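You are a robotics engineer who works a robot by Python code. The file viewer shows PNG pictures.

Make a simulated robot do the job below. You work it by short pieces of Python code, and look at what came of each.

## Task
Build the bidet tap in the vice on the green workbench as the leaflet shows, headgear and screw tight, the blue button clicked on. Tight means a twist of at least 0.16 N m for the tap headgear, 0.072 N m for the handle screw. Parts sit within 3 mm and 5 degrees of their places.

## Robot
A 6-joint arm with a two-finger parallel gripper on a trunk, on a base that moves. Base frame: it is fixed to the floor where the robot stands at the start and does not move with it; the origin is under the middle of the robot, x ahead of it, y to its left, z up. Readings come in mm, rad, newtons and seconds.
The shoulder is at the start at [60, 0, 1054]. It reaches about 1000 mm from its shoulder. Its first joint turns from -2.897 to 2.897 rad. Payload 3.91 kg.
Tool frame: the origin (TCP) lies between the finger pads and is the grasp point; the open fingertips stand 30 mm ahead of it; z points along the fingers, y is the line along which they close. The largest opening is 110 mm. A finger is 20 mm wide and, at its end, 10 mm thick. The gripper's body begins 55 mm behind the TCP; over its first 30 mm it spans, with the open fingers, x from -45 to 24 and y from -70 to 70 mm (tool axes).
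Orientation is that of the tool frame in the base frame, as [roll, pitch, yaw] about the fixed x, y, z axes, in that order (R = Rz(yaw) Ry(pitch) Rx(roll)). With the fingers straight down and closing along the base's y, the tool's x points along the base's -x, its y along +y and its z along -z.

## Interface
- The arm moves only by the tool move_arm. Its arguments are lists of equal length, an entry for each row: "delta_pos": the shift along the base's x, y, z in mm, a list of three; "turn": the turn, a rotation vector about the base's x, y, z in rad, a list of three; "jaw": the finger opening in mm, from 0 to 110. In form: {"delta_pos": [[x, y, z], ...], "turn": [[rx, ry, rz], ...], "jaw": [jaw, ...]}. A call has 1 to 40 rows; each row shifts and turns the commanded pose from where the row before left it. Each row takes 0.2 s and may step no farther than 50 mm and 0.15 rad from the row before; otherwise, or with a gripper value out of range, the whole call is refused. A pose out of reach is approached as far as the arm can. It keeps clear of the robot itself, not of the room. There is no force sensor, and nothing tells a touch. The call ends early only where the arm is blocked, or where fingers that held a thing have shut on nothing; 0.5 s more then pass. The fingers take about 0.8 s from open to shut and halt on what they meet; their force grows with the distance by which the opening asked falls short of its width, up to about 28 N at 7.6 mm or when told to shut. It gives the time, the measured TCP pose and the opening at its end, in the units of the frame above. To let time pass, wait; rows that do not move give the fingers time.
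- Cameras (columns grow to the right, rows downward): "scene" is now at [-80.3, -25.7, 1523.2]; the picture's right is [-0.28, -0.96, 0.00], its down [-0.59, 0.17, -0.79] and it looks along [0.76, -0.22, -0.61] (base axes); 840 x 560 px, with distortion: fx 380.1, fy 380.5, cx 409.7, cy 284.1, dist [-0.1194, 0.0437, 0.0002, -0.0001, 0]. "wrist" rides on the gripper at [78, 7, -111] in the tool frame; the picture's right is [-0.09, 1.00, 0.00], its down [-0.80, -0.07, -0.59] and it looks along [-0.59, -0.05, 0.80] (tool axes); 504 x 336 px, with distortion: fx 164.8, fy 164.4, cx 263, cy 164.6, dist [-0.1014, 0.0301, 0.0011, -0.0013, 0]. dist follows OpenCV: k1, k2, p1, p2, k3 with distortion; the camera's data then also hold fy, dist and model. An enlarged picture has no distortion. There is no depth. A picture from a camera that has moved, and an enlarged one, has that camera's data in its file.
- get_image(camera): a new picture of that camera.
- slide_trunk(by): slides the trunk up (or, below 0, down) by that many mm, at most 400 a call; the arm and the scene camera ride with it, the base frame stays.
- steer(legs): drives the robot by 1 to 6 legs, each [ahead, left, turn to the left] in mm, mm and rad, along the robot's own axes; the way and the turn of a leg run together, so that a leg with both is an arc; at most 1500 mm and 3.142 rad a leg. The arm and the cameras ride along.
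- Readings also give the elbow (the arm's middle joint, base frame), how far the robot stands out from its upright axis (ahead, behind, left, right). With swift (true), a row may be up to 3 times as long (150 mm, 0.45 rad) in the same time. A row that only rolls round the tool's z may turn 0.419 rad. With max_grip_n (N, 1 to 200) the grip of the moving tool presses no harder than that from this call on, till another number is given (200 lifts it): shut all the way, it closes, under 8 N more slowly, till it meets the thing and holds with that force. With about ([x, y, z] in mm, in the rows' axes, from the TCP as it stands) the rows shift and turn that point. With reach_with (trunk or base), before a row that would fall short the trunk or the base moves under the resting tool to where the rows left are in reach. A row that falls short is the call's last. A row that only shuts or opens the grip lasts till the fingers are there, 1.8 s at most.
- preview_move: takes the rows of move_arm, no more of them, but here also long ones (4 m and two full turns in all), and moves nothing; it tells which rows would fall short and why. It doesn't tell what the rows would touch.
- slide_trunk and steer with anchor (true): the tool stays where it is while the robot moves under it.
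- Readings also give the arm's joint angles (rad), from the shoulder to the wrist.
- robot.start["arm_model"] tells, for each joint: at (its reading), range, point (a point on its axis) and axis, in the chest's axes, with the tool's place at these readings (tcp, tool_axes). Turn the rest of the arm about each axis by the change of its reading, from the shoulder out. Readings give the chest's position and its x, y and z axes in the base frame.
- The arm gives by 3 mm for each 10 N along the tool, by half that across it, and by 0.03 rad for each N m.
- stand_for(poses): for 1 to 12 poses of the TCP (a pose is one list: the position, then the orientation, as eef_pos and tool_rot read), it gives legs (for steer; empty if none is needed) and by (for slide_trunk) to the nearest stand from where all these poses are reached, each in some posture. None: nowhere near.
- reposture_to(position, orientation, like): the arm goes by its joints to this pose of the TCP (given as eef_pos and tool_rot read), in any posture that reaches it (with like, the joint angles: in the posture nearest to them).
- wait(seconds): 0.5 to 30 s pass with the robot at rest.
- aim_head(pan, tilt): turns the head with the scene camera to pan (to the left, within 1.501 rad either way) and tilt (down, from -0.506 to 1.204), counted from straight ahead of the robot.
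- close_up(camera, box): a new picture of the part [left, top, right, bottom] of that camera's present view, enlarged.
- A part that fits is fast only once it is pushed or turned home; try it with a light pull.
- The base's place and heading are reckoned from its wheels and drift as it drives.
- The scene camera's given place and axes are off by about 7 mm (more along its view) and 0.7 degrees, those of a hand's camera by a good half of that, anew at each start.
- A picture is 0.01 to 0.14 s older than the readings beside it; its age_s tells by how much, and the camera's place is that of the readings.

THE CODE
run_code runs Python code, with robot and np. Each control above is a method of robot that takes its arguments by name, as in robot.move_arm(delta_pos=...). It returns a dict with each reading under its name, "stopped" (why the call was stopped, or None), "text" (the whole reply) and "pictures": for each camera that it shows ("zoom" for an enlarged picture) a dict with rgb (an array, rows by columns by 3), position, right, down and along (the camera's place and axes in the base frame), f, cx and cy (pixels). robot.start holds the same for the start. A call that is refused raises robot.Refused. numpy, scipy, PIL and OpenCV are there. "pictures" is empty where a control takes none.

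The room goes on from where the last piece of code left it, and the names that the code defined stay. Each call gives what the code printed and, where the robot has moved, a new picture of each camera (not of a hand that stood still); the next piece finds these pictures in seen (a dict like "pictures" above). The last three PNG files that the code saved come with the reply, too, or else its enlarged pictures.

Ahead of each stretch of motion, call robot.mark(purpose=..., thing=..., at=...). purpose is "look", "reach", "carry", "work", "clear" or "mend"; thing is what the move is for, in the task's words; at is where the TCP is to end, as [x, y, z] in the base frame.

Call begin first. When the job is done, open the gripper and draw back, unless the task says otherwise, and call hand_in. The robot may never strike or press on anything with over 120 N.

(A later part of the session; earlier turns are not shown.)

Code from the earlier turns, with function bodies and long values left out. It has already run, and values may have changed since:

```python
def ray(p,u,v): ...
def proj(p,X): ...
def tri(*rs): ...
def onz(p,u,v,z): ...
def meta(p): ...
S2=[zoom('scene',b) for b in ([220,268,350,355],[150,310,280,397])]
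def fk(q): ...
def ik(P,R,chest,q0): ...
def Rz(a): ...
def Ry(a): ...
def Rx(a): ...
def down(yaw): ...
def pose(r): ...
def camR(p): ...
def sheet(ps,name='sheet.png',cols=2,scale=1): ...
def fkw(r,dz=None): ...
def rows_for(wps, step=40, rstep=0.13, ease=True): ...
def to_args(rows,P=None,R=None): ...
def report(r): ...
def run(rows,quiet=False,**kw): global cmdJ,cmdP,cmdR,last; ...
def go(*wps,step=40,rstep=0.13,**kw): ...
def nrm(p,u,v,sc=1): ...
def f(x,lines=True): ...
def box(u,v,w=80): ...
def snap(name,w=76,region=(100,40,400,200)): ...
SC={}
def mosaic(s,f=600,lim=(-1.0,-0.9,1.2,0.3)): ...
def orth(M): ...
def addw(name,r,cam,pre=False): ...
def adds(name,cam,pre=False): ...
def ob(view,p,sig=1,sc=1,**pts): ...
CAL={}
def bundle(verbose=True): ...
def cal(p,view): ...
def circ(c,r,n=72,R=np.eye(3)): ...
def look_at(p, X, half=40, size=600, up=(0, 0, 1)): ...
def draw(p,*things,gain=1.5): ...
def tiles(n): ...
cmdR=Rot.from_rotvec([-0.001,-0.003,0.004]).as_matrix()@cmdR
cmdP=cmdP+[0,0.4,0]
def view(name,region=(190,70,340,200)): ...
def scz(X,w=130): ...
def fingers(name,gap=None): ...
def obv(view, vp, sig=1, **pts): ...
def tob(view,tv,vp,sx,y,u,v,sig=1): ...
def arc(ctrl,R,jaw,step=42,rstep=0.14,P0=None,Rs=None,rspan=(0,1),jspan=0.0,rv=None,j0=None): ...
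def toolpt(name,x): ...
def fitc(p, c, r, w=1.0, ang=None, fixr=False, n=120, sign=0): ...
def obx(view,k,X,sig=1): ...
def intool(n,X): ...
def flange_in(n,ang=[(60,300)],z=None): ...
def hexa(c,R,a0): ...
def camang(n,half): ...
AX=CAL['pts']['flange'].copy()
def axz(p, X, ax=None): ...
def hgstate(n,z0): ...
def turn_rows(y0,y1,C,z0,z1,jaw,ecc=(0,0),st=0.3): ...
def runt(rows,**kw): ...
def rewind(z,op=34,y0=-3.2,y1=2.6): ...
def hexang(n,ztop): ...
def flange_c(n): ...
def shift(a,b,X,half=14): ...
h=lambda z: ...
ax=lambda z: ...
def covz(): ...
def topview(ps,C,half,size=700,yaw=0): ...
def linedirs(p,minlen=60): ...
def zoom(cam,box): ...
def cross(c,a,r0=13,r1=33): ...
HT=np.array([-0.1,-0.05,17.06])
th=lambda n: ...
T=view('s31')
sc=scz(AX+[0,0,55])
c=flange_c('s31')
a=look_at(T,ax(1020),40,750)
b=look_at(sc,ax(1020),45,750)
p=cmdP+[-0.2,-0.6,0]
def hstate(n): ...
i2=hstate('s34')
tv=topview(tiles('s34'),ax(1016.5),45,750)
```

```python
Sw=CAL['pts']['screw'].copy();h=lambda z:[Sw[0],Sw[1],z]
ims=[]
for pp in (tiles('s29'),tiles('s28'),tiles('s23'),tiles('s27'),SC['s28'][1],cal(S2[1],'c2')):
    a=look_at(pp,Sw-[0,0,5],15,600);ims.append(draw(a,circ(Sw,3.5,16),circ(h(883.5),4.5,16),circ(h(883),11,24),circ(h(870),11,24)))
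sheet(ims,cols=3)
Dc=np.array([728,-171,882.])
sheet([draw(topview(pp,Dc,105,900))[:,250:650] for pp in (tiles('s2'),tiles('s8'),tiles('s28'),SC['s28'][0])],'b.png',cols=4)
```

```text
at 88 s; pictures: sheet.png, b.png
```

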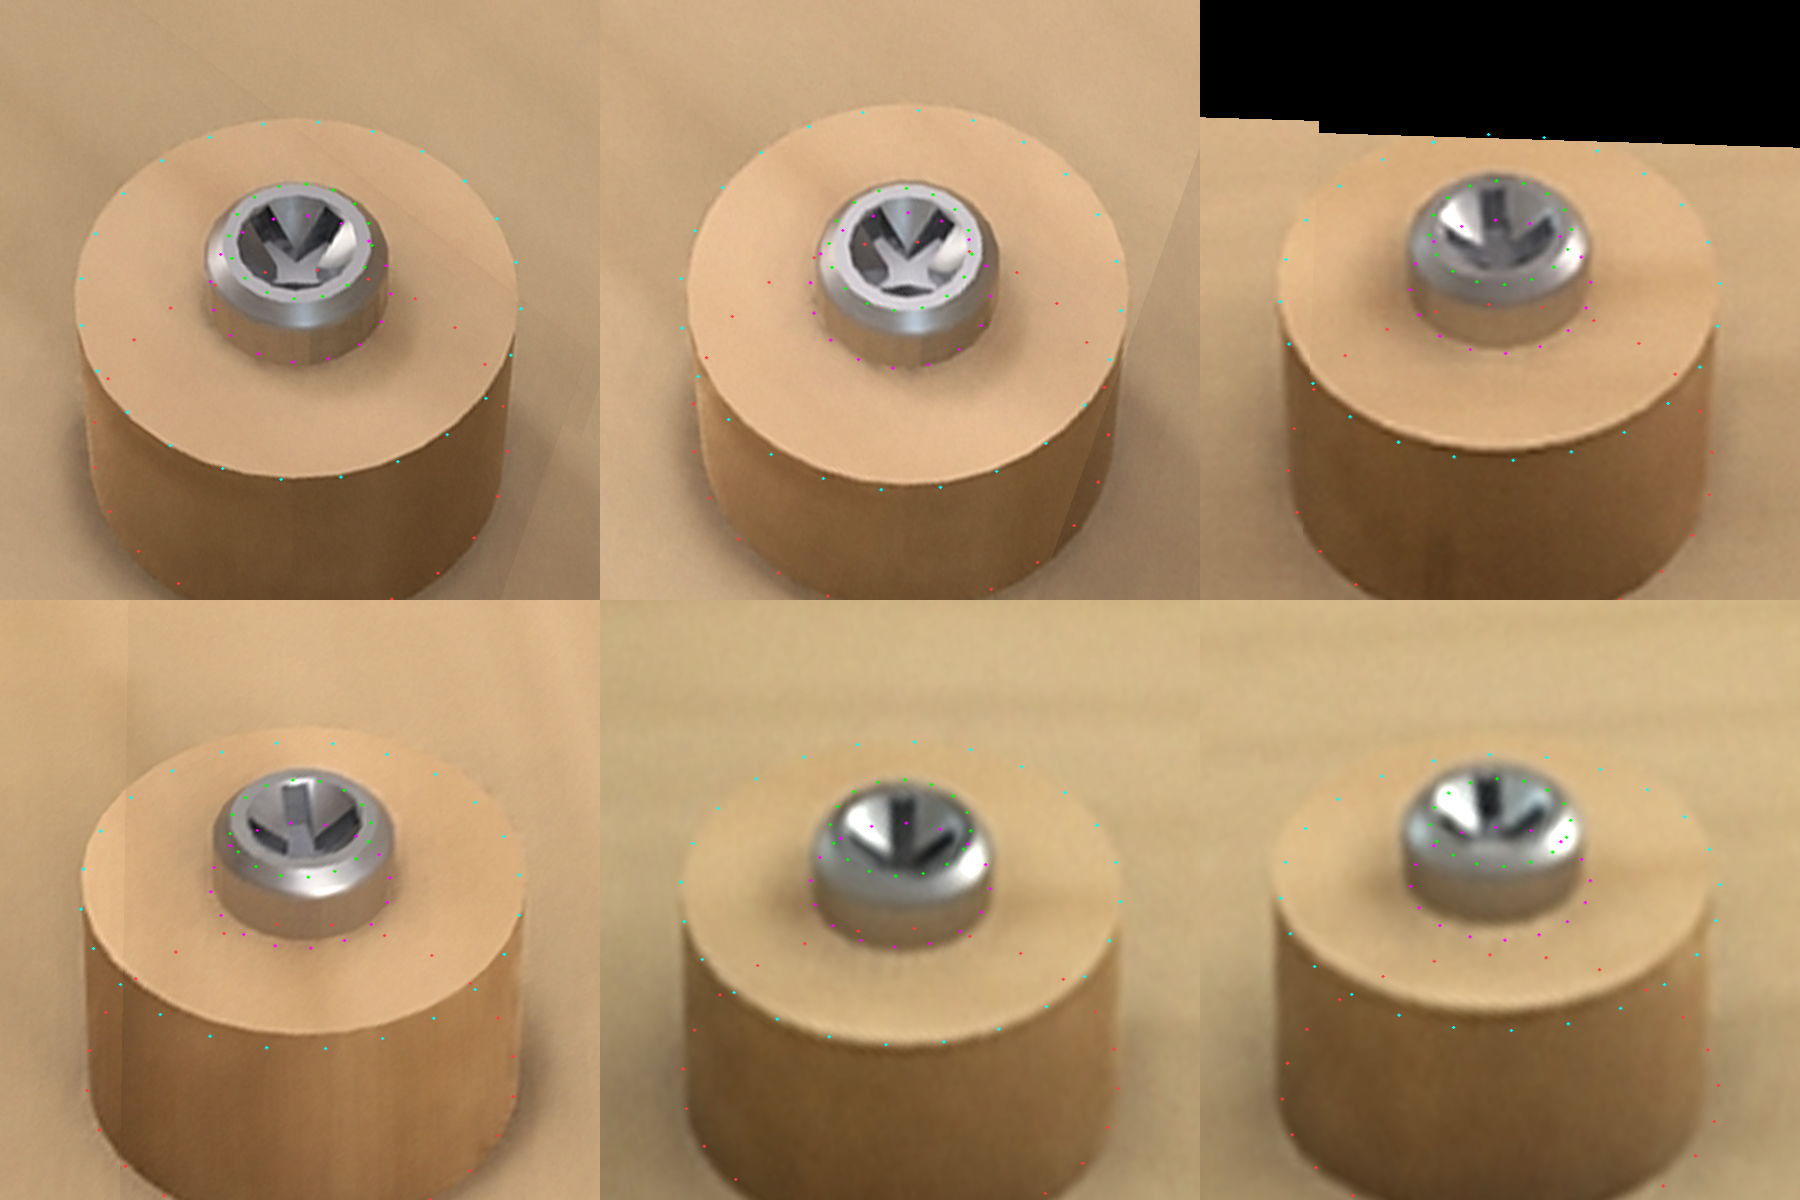

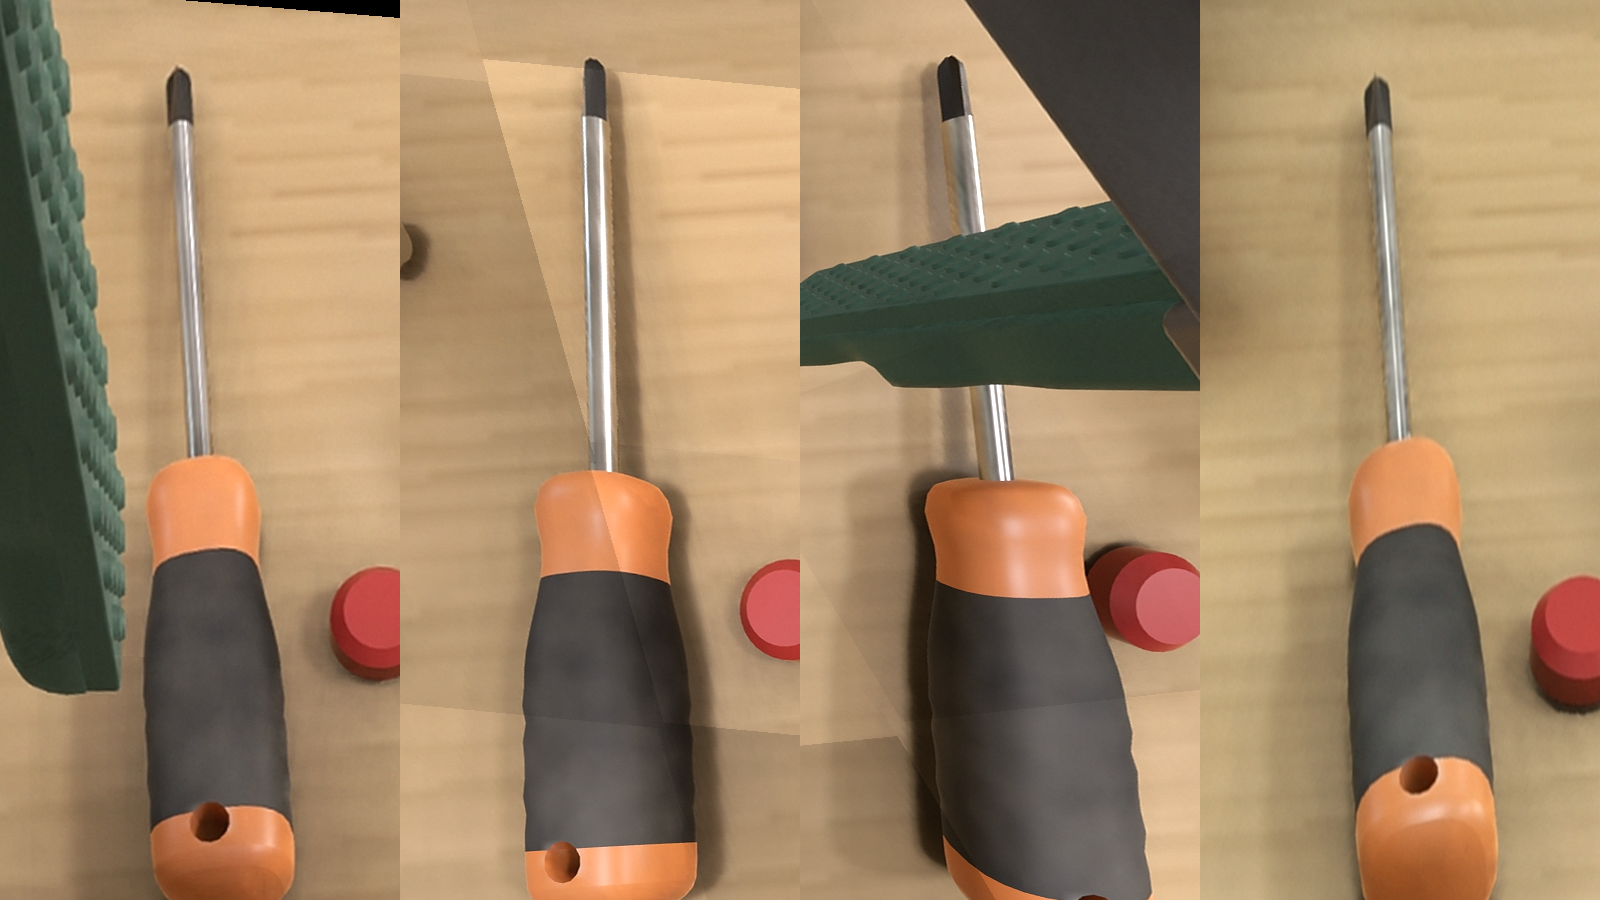

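```python
r=go(([p[0]-0.2,p[1]-0.2,1038.5],Rz(0.008)@cmdR,0,2))
p=cmdP.copy()
robot.mark(purpose='clear',thing='handle',at=[735,-331,1070])
r=run([(p,cmdR,50),(p+[0,0,10],cmdR,50),(p+[0,0,32],cmdR,50)],max_grip_n=16)
robot.mark(purpose='reach',thing='handle screw',at=[684,-94,914])
ys=0.9
r=run(arc([[730,-305,1100],[686,-100,1060],[685.3,-93.8,925]],down(ys),26,jspan=0.3,rspan=(0.03,0.93)))
T=view('s35',(110,30,440,220));sc=scz(Sw);scb=scz(ax(1010))
a=look_at(T,h(883.4),16,600);c,r_,e,E=fitc(a,h(883.4),11,1.5);print(c,r_,e,intool('s35',c))
th=lambda n:(fingers(n),circ(h(883.4),11,24),circ(Sw,3.5,16))
sheet([draw(look_at(T,Sw+[0,0,3],22,600),*th('s35')),draw(look_at(sc,Sw+[0,0,3],25,600),*th('s35')),draw(look_at(scb,ax(1015),40,600),cross(ax(1016.5),np.radians(3.6)),circ(ax(1024.7),13,24))],cols=3)
```

```text
t 88.5 stop None | cmd [ 735.6 -330.7 1038.5] read-cmd [0.1 0.6 1.6] fk-cmd [-1.7 -0.2  4.1] rot fk-cmd [ 0.004  0.005 -0.008] rot read-cmd [ 0.004  0.007 -0.007] gap 32.3 q [0.319, 0.794, 0.0, 1.045, 0.002, 1.309, 0.4] trunk 71.0
t 89.8 stop None | cmd [ 735.6 -330.7 1070.5] read-cmd [-0.2  0.2 -0.8] fk-cmd [-2.2 -0.   1.8] rot fk-cmd [ 0.005  0.008 -0.008] rot read-cmd [ 0.005  0.009 -0.007] gap 50.7 q [0.319, 0.768, 0.0, 1.004, 0.002, 1.379, 0.4] trunk 71.0
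t 93.6 stop None | cmd [685.3 -93.8 925. ] read-cmd [ 1.2 -0.8 -0.9] fk-cmd [-1.5 -1.   1.5] rot fk-cmd [-0.007  0.004 -0.007] rot read-cmd [-0.008  0.006 -0.008] gap 26.0 q [-0.103, 0.754, 0.0, 1.52, -0.009, 0.873, -0.782] trunk 71.0
s35 pose [684.66 -94.78 925.98] rot-cmd [-0.007  0.005 -0.007]
[683.712 -94.392 883.4  ] 10.956256813438518 0.03176662550290116 [-0.083  1.021 42.576]
at 94 s; pictures: scene, wrist, sheet.png
```

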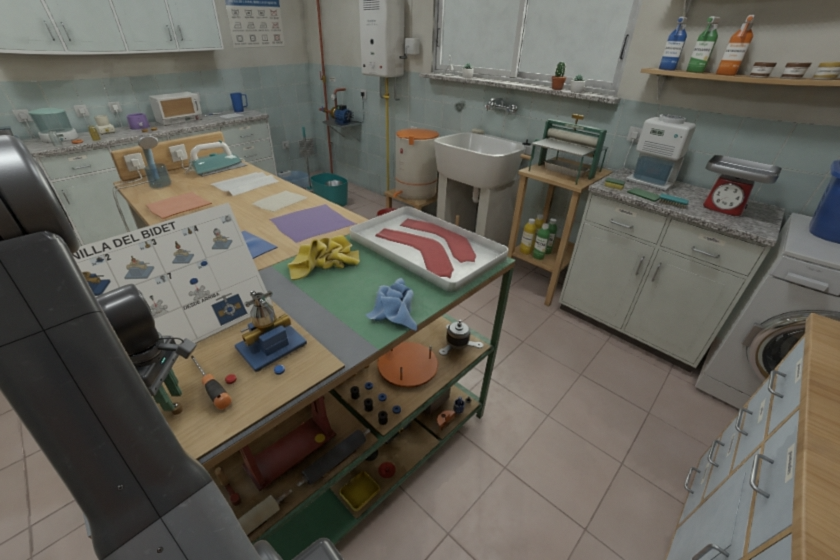

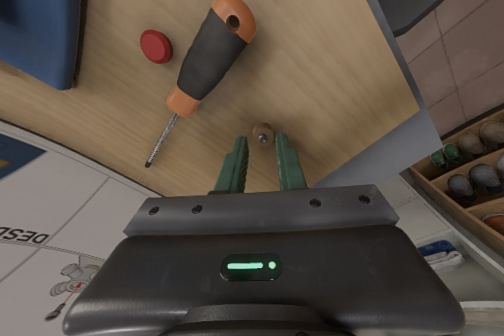

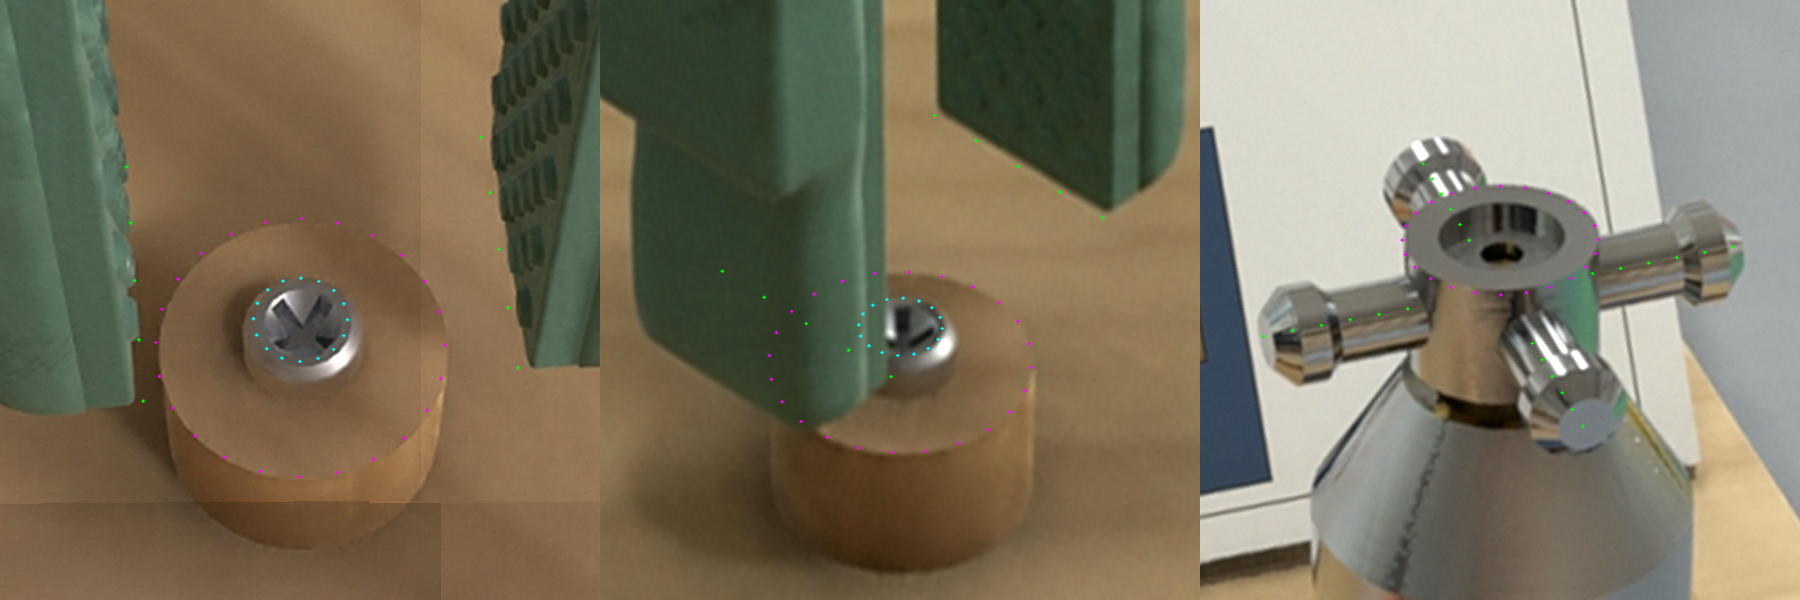

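```python
d=cmdR@[-0.3,0.95,0]
r=go((cmdP+d+[0,0,-12.6],cmdR,16,4.5))
def sstate(n):
    T=view(n);sc=scz(Sw)
    a=look_at(T,h(883.4),16,600);c,r_,e,E=fitc(a,Sw,3.6,0.9);print('head',c,r_,e,intool(n,c))
    return [draw(look_at(T,Sw,18,700),*th(n)),draw(look_at(sc,Sw,22,700),*th(n))]
sheet(sstate('s36'))
```

```text
t 94.7 stop None | cmd [684.7 -93.  912.4] read-cmd [-0.4 -0.7 -0.1] fk-cmd [-1.6 -0.9  2.2] rot fk-cmd [-0.002  0.001 -0.006] rot read-cmd [-0.006  0.004 -0.006] gap 16.1 q [-0.103, 0.773, 0.0, 1.529, -0.003, 0.841, -0.787] trunk 71.0
s36 pose [683.73 -93.76 914.02] rot-cmd [-0.003  0.002 -0.006]
head [684.158 -93.837 887.412] 3.254455888993256 0.09224353377466721 [-0.304 -0.369 26.61 ]
at 95 s; pictures: scene, wrist, sheet.png
```

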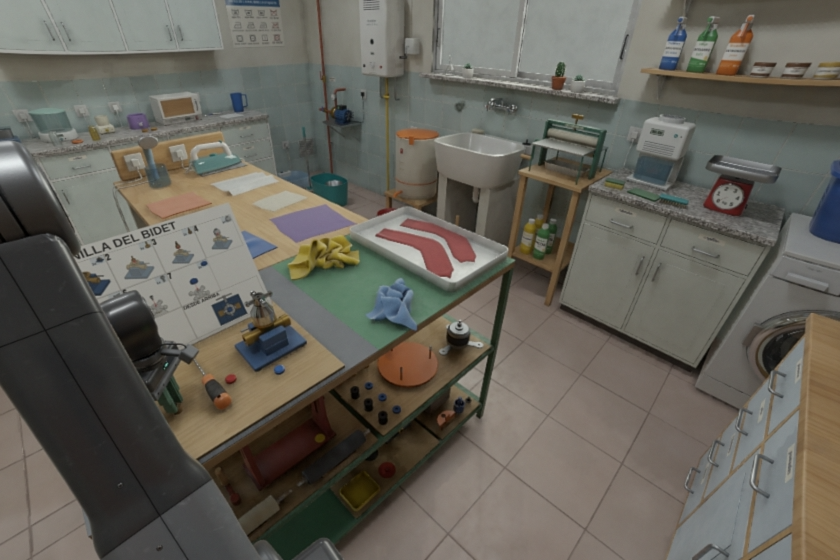

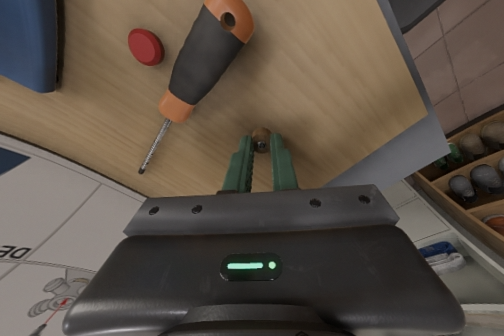

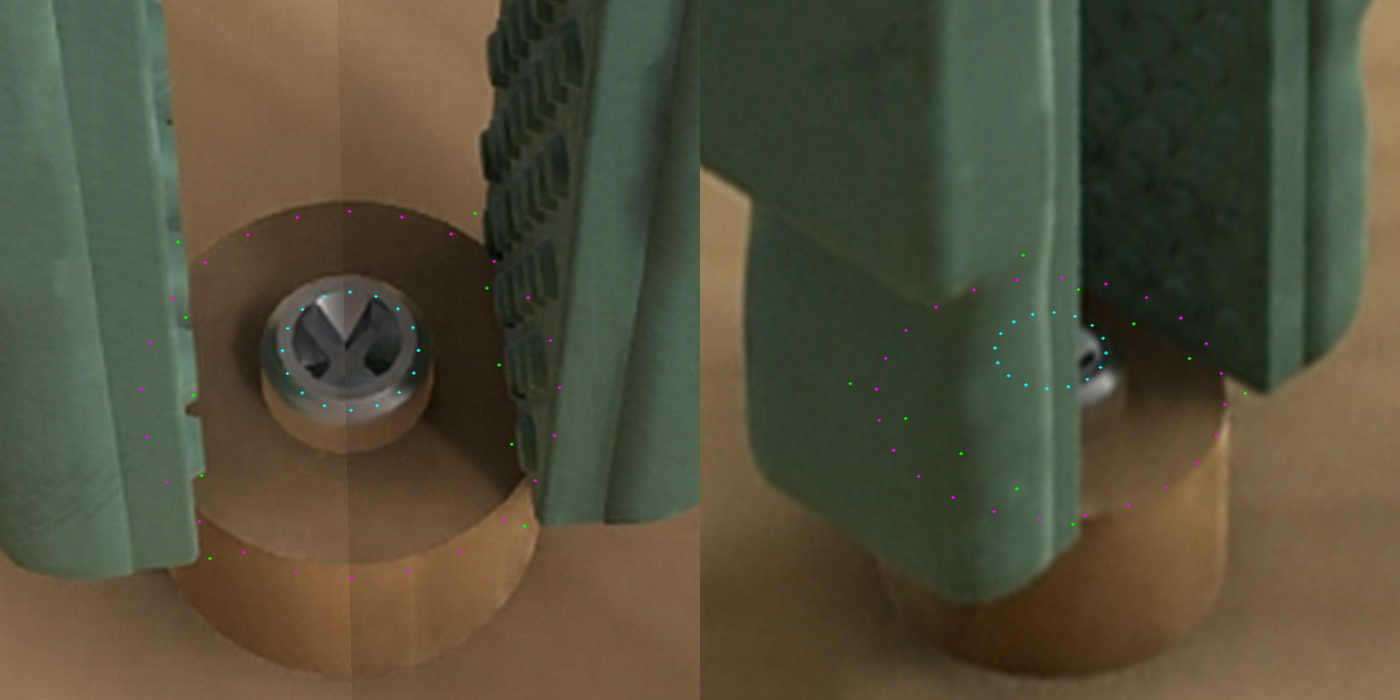

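```python
p=cmdP+cmdR@[-0.3,-0.2,0]
r=go((p,cmdR,0),max_grip_n=16)
robot.mark(purpose='carry',thing='handle screw',at=[734,-331,1056])
r=go((p+[0,0,12],cmdR,0,4),(p+[0,0,26],cmdR,0,8))
T=view('s37');sc=scz(Sw+[0,0,15])
X=toolpt('s37',[-0.4,0,26.4])
th=lambda n:(fingers(n),circ(h(883.4),11,24),toolpt(n,np.r_[circ([-0.4,0,26.4],3.6,16),circ([-0.4,0,38.4],2.5,12)]))
sheet([draw(look_at(T,X-[0,0,8],20,700),*th('s37')),draw(look_at(sc,X-[0,0,12],28,700),*th('s37'))])
```

```text
t 95.7 stop None | cmd [685.1 -92.9 912.4] read-cmd [-0.7  0.6  1.6] fk-cmd [-2.2 -0.4  2.3] rot fk-cmd [-0.004  0.003 -0.008] rot read-cmd [-0.005  0.005 -0.006] gap 8.1 q [-0.105, 0.773, 0.0, 1.529, -0.005, 0.843, -0.782] trunk 71.0
t 97.0 stop None | cmd [685.1 -92.9 938.4] read-cmd [-0.6 -0.7 -0.3] fk-cmd [-2.9 -0.5  0.7] rot fk-cmd [-0.004  0.006 -0.006] rot read-cmd [-0.005  0.005 -0.006] gap 8.0 q [-0.105, 0.73, 0.0, 1.517, -0.005, 0.901, -0.784] trunk 71.0
s37 pose [683.05 -93.28 938.83] rot-cmd [-0.004  0.005 -0.006]
at 97 s; pictures: scene, wrist, sheet.png
```

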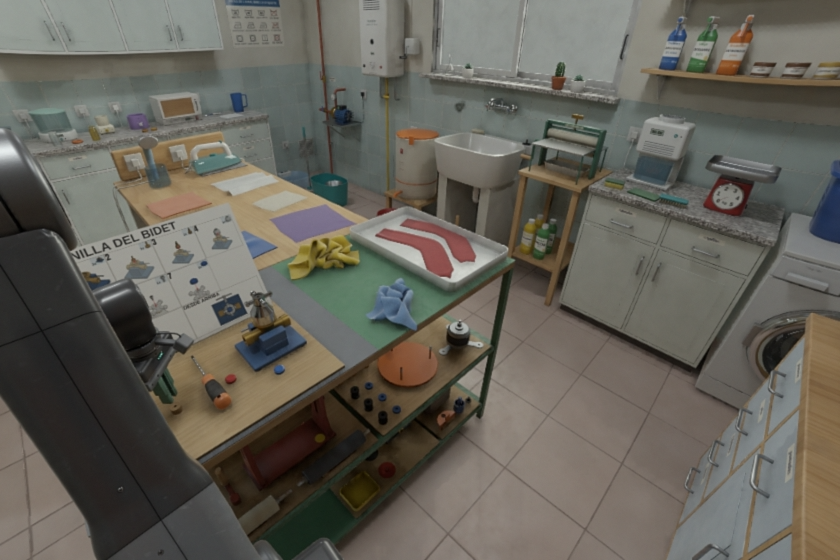

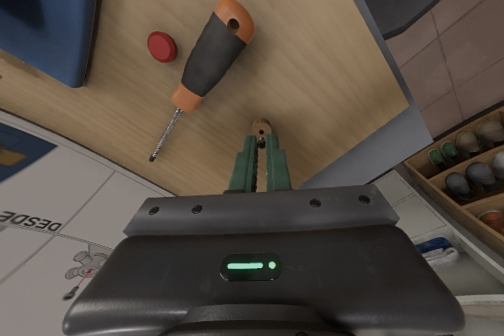

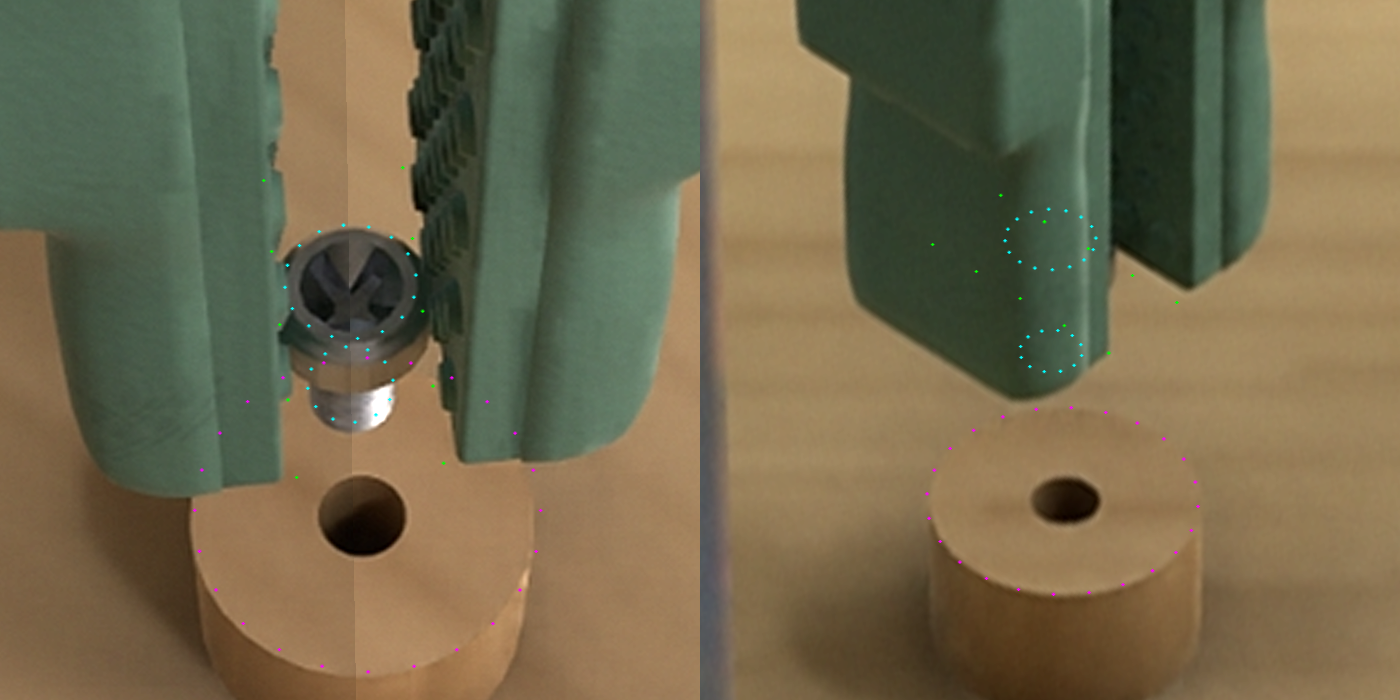

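```python
r=run(arc([[685,-93,1090],[720,-260,1120],[735.5,-331.0,1068]],down(2.6),0,rspan=(0.02,0.95)))
T=view('s38',(150,50,380,200));sc=scz(ax(1025))
HB=ax(1024.7)
th=lambda n:(fingers(n),np.r_[circ(HB,13,24),circ(ax(1020.7),2.8,12)],toolpt(n,np.r_[circ([-0.3,0,26.4],3.6,16),circ([-0.3,0,39.4],2.5,12)]))
a=look_at(T,ax(1030),18,750);b=look_at(sc,ax(1030),20,750)
sheet([draw(a,*th('s38')),draw(b,*th('s38'))])
```

```text
t 100.9 stop None | cmd [ 735.5 -331.  1068. ] read-cmd [-2.1  0.7 -0.6] fk-cmd [-3.4  0.8  1.3] rot fk-cmd [ 0.001 -0.005 -0.009] rot read-cmd [ 0.    -0.005 -0.009] gap 8.0 q [0.319, 0.761, 0.0, 1.025, 0.002, 1.351, -2.908] trunk 71.0
s38 pose [ 732.82 -330.21 1068.89] rot-cmd [ 0.001 -0.005 -0.009]
at 101 s; pictures: scene, wrist, sheet.png
```

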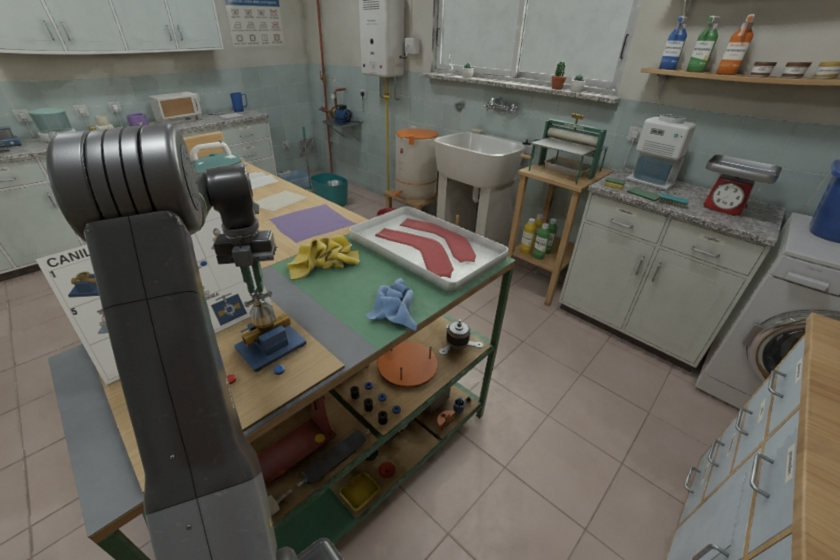

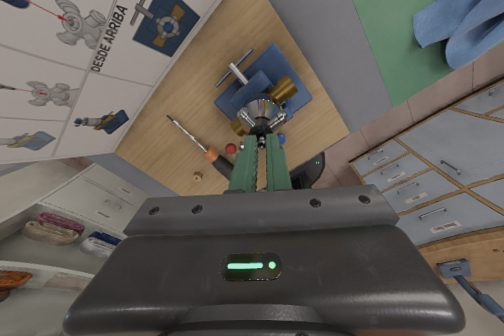

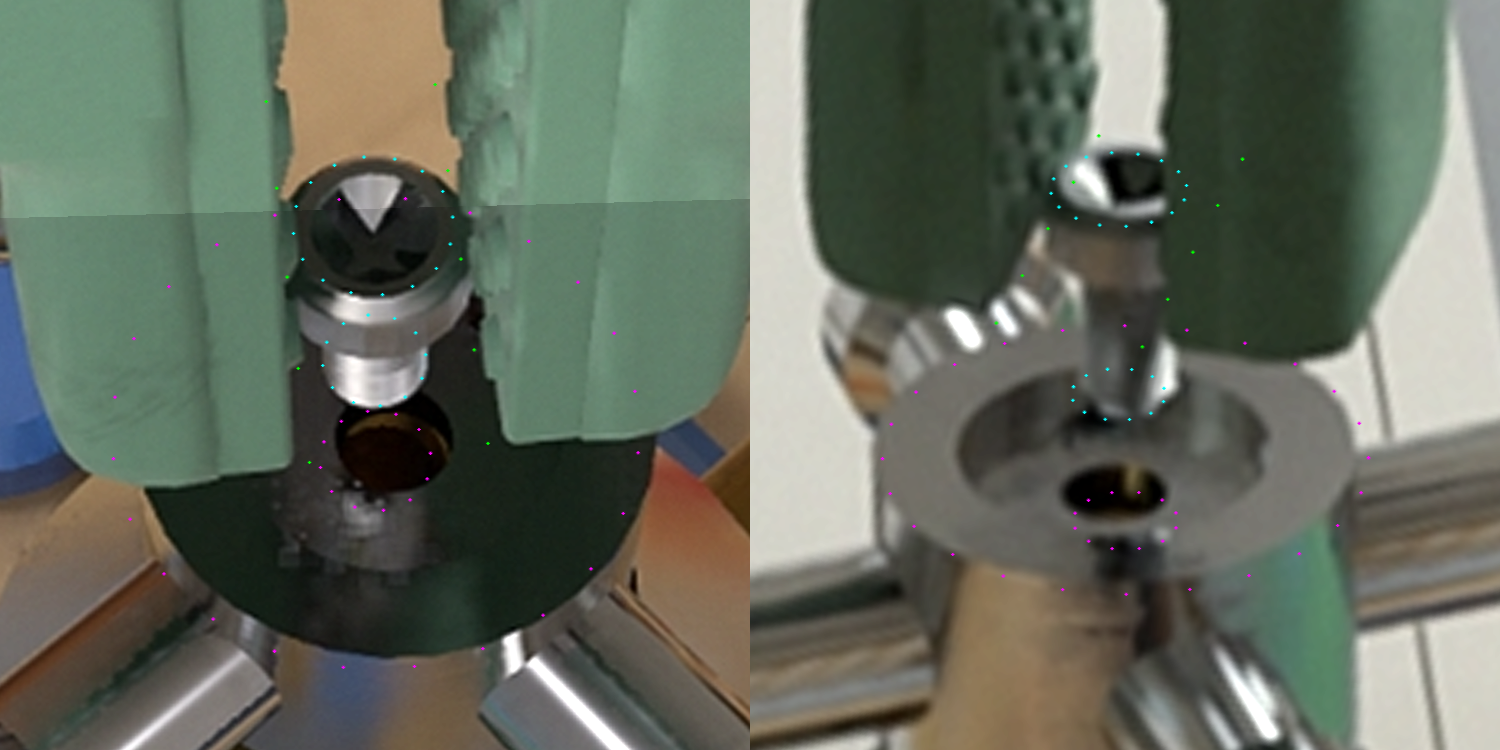

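```python
hole,e1=tri(ray(a,394,441),ray(b,1115-750,491));head,e2=tri(ray(a,375,226),ray(b,1130-750,185));tip,e3=tri(ray(a,375.5,363),ray(b,1131-750,388))
print('hole',hole,e1,'head',head,e2,'tip',tip,e3)
print('flange',flange_c('s38'))
b2=look_at(sc,HB,18,500);c,r_,e,E=fitc(b2,HB+[0,0.5,1],8.35,1.2);print('hub scene',axz(b2,c),r_,e)
b3=look_at(scz(AX),AX,32,600);c,r_,e,E=fitc(b3,AX,28,1,[(70,260)],fixr=True);print('flange scene',axz(b3,c),r_,e)
print(intool('s38',[hole,head,tip]))
```

```text
hole [ 734.051 -330.006 1022.479] [0.2, 0.2] head [ 732.812 -330.38  1042.675] [0.32, 0.32] tip [ 732.96  -330.472 1029.722] [0.33, 0.33]
flange [ 733.457 -330.777  960.   ]
hub scene (np.float64(1025.24), 0.63) 8.337988814258498 0.09961046725486977
flange scene (np.float64(960.03), 0.05) 28.0 0.07631851338393587
[[ 0.758 -0.676 46.412]
 [-0.022  0.23  26.21 ]
 [ 0.101  0.27  39.163]]
at 101 s; pictures: 655_zoom.png
```

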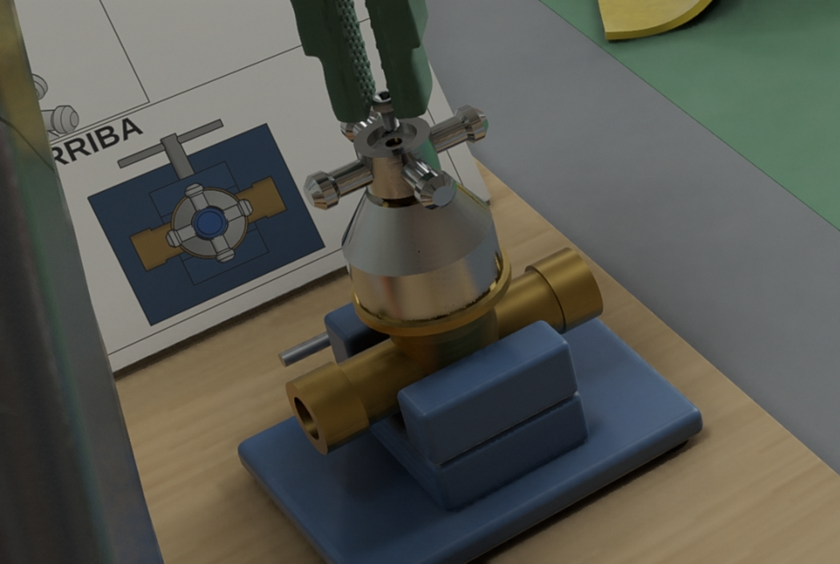

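```python
r=go((cmdP+[0.8,0.3,-6.8],cmdR,0,3.5))
def scstate(n,z=1027):
    global a,b
    T=view(n);sc=scz(ax(1015))
    a=look_at(T,ax(z),18,750);b=look_at(sc,ax(z),20,750)
    return [draw(a,*th(n),gain=1.9),draw(b,*th(n),gain=1.9)]
th=lambda n:(fingers(n),np.r_[circ(HB,13,24),circ(ax(1022),2.8,12)],toolpt(n,np.r_[circ([-0.1,0,26.3],3.6,16),circ([0,0,39.2],2.5,12)]))
sheet(scstate('s39'))
```

```text
t 101.7 stop None | cmd [ 736.3 -330.7 1061.2] read-cmd [-1.2 -1.1  1.1] fk-cmd [-3.4  0.2  2.2] rot fk-cmd [ 0.001 -0.005 -0.009] rot read-cmd [ 0.    -0.005 -0.009] gap 8.0 q [0.319, 0.768, 0.0, 1.03, 0.002, 1.339, -2.908] trunk 71.0
s39 pose [ 733.92 -330.87 1063.02] rot-cmd [ 0.    -0.005 -0.009]
at 102 s; pictures: scene, wrist, sheet.png
```

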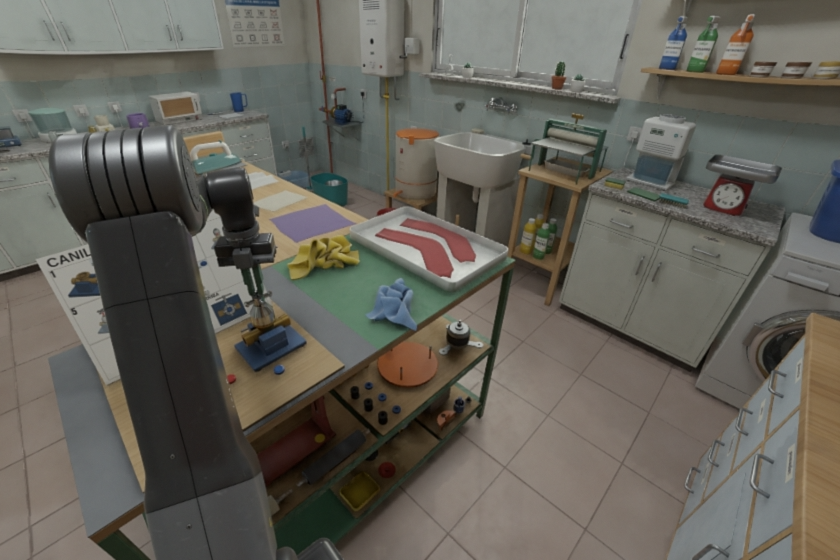

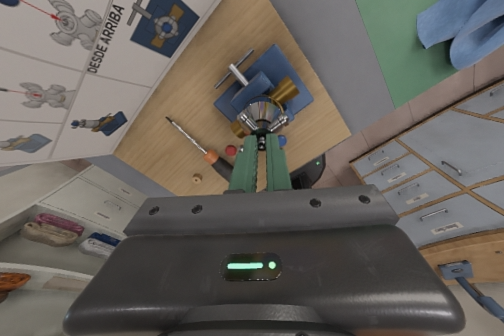

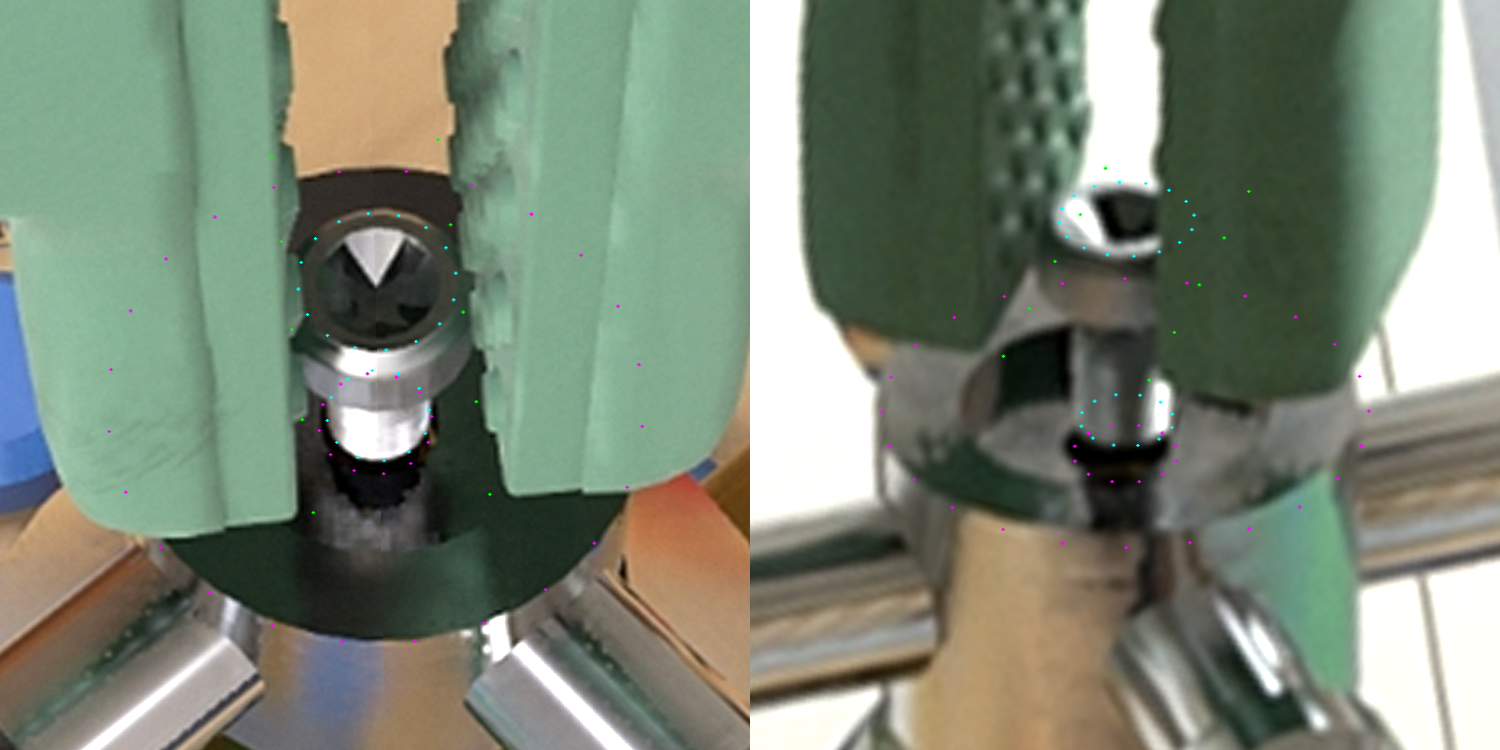

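```python
r=go((cmdP+[0,0,-3],cmdR,0,1.5),(cmdP+[-0.3,-0.35,-6.6],cmdR,0,1.3))
sheet(scstate('s40'))
```

```text
t 103.0 stop None | cmd [ 736.  -331.  1054.6] read-cmd [-0.6 -0.2  1.1] fk-cmd [-2.5  0.4  2.2] rot fk-cmd [ 0.001 -0.005 -0.009] rot read-cmd [ 0.    -0.005 -0.009] gap 8.0 q [0.319, 0.775, 0.0, 1.037, 0.002, 1.325, -2.908] trunk 71.0
s40 pose [ 734.36 -330.94 1056.51] rot-cmd [ 0.    -0.005 -0.009]
at 103 s; pictures: scene, wrist, sheet.png
```

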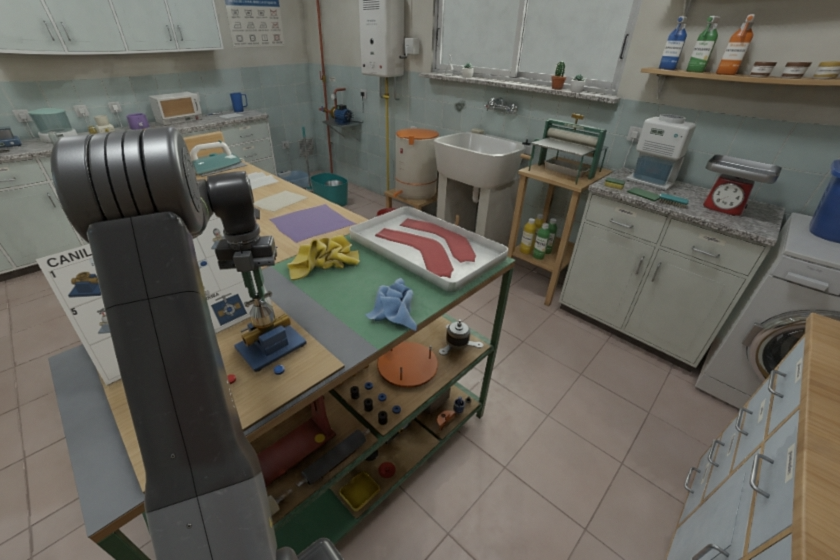

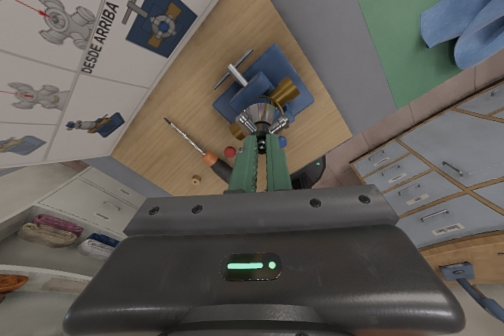

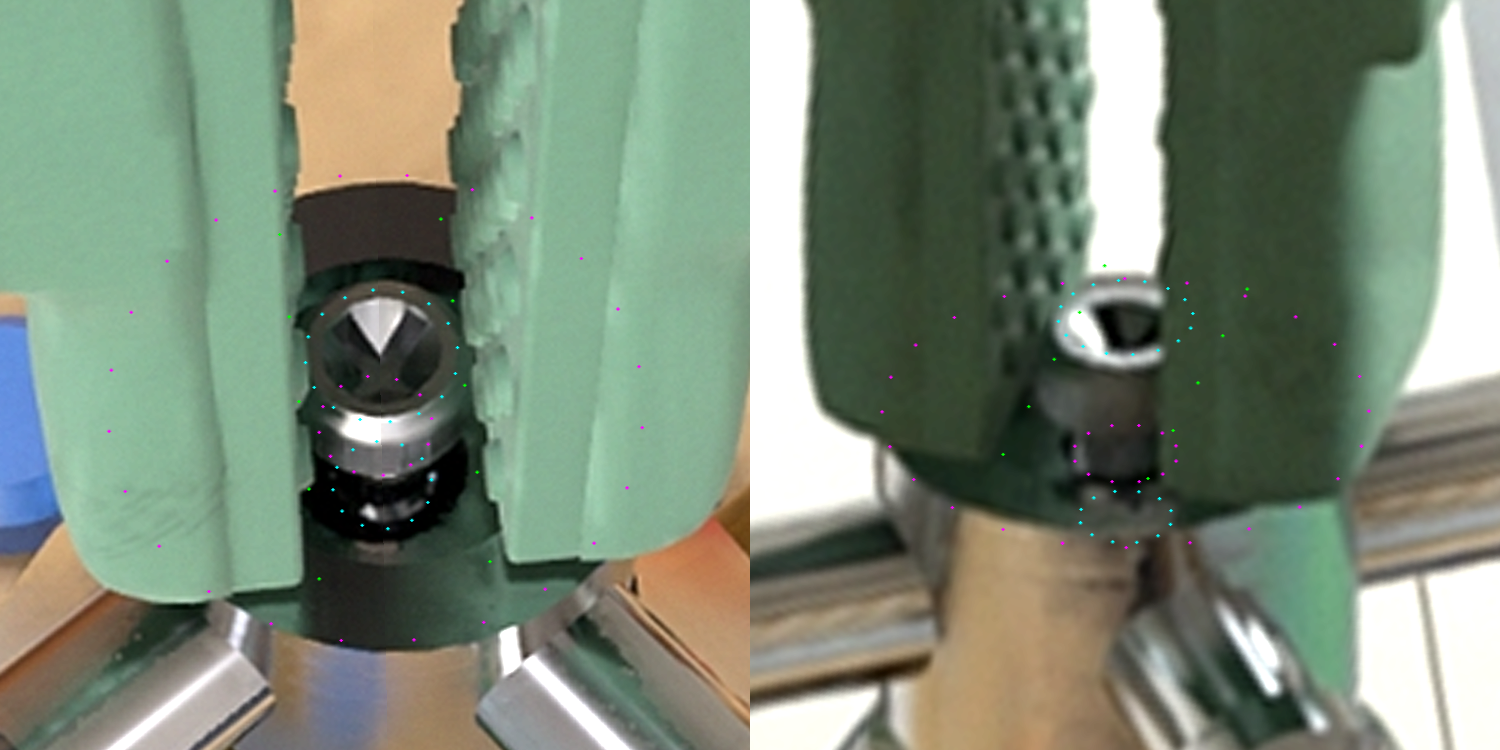

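```python
def headtool(n):
    X=toolpt(n,[-0.1,0,26.3]);q=look_at(tiles(n),X,7,420);c,r_,e,E=fitc(q,X,3.7,0.45);return intool(n,c).round(2),round(r_,2),round(e,3)
r=go((cmdP+[-0.2,0,-1.5],cmdR,0,1.3))
sheet(scstate('s41'))
for n in ('s38','s39','s40','s41'):
    q=look_at(tiles(n),HB,16,600);c,r_,e,E=fitc(q,HB,13,1.2,camang(n,35)+[(-160,-130)],fixr=True)
    print(n,headtool(n),'hub',intool(n,c).round(2),'flange',intool(n,flange_c(n)).round(2))
```

```text
t 103.5 stop None | cmd [ 735.8 -331.  1053.1] read-cmd [-0.4 -0.2  2.5] fk-cmd [-2.3  0.4  3.7] rot fk-cmd [ 0.001 -0.005 -0.009] rot read-cmd [ 0.    -0.005 -0.009] gap 8.0 q [0.319, 0.775, 0.0, 1.037, 0.002, 1.325, -2.908] trunk 71.0
s41 pose [ 734.36 -330.94 1056.49] rot-cmd [ 0.    -0.005 -0.009]
s38 (array([-0.2 , -0.02, 26.3 ]), np.float64(3.73), 0.09) hub [ 0.32 -0.99 44.19] flange [  0.41   0.48 108.89]
s39 (array([-0.18, -0.1 , 26.3 ]), np.float64(3.73), 0.064) hub [-0.6  -0.24 38.32] flange [ -1.93   0.74 103.01]
s40 (array([-0.46, -0.1 , 26.3 ]), np.float64(3.69), 0.079) hub [-0.27 -0.53 31.81] flange [-1.55  0.41 96.5 ]
s41 (array([-0.41, -0.05, 26.3 ]), np.float64(3.62), 0.057) hub [-0.29 -0.53 31.79] flange [-1.79  0.31 96.48]
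at 104 s; pictures: scene, wrist, sheet.png
```

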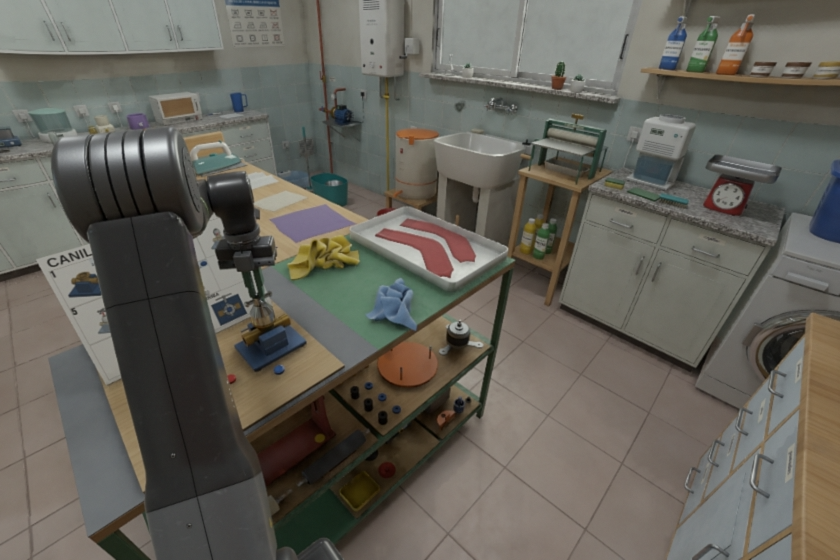

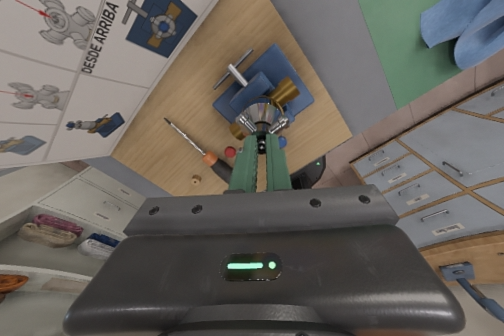

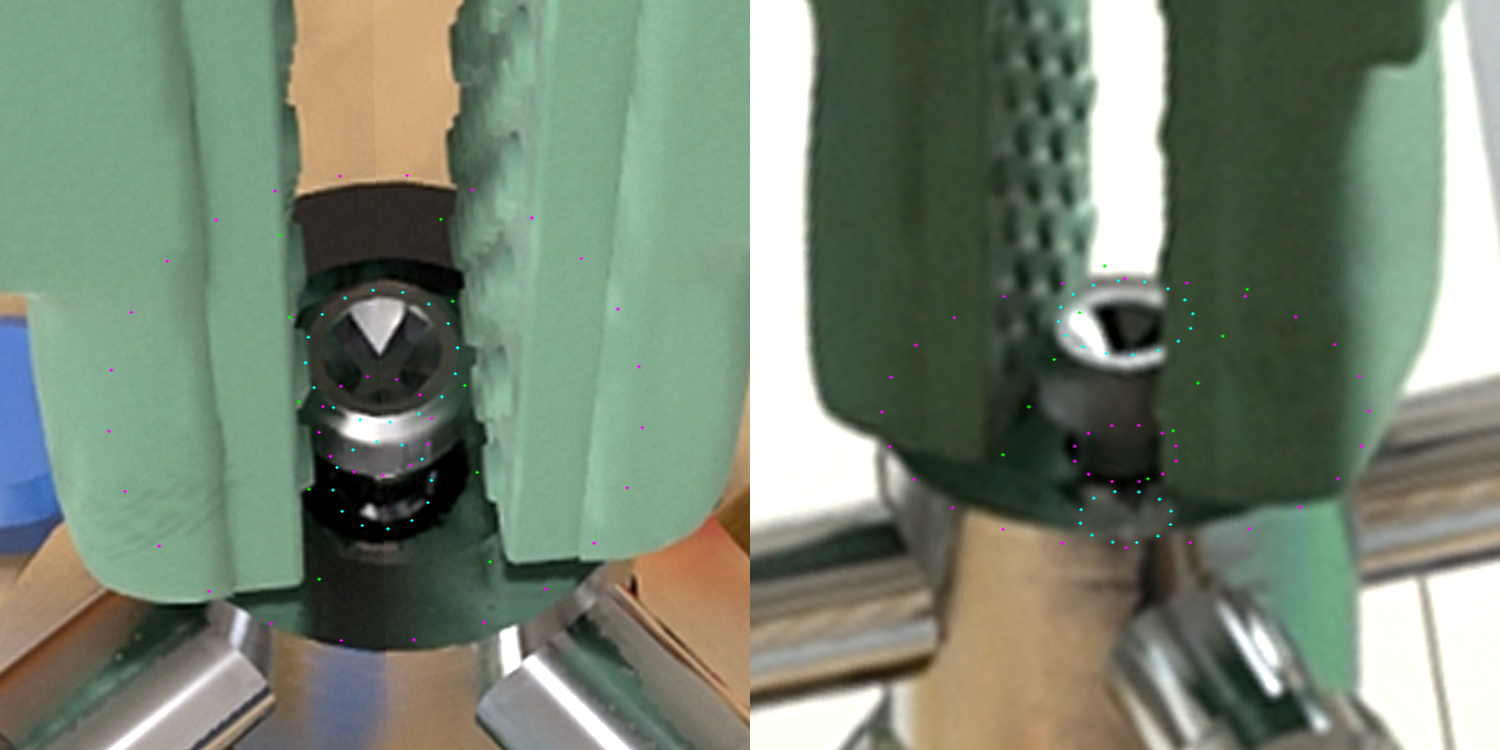

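```python
robot.mark(purpose='work',thing='handle screw',at=[734,-331,1055])
CS=np.array([735.6,-331.0])
r=runt(turn_rows(2.6,-0.26,CS,1053.3,1053.2,0,st=0.3))
ims=scstate('s42');sc=scz(ax(1015))
ims+=[draw(topview(tiles('s42'),ax(1016.5),45,750),cross(ax(1016.5),np.radians(3.6))),draw(look_at(sc,ax(1015),40,750),cross(ax(1016.5),np.radians(3.6)),circ(ax(1024.7),13,24))]
sheet(ims)
```

```text
t 105.9 stop None | cmd [ 735.6 -331.  1053.2] read-cmd [-0.6  0.   2. ] fk-cmd [-2.8 -0.3  3.6] rot fk-cmd [-0.003  0.005 -0.011] rot read-cmd [-0.     0.008 -0.011] gap 8.0 q [0.318, 0.778, 0.0, 1.033, -0.005, 1.335, -0.044] trunk 71.0
s42 pose [ 733.6  -331.41 1056.26] rot-cmd [-0.002  0.006 -0.011]
at 106 s; pictures: scene, wrist, sheet.png
```

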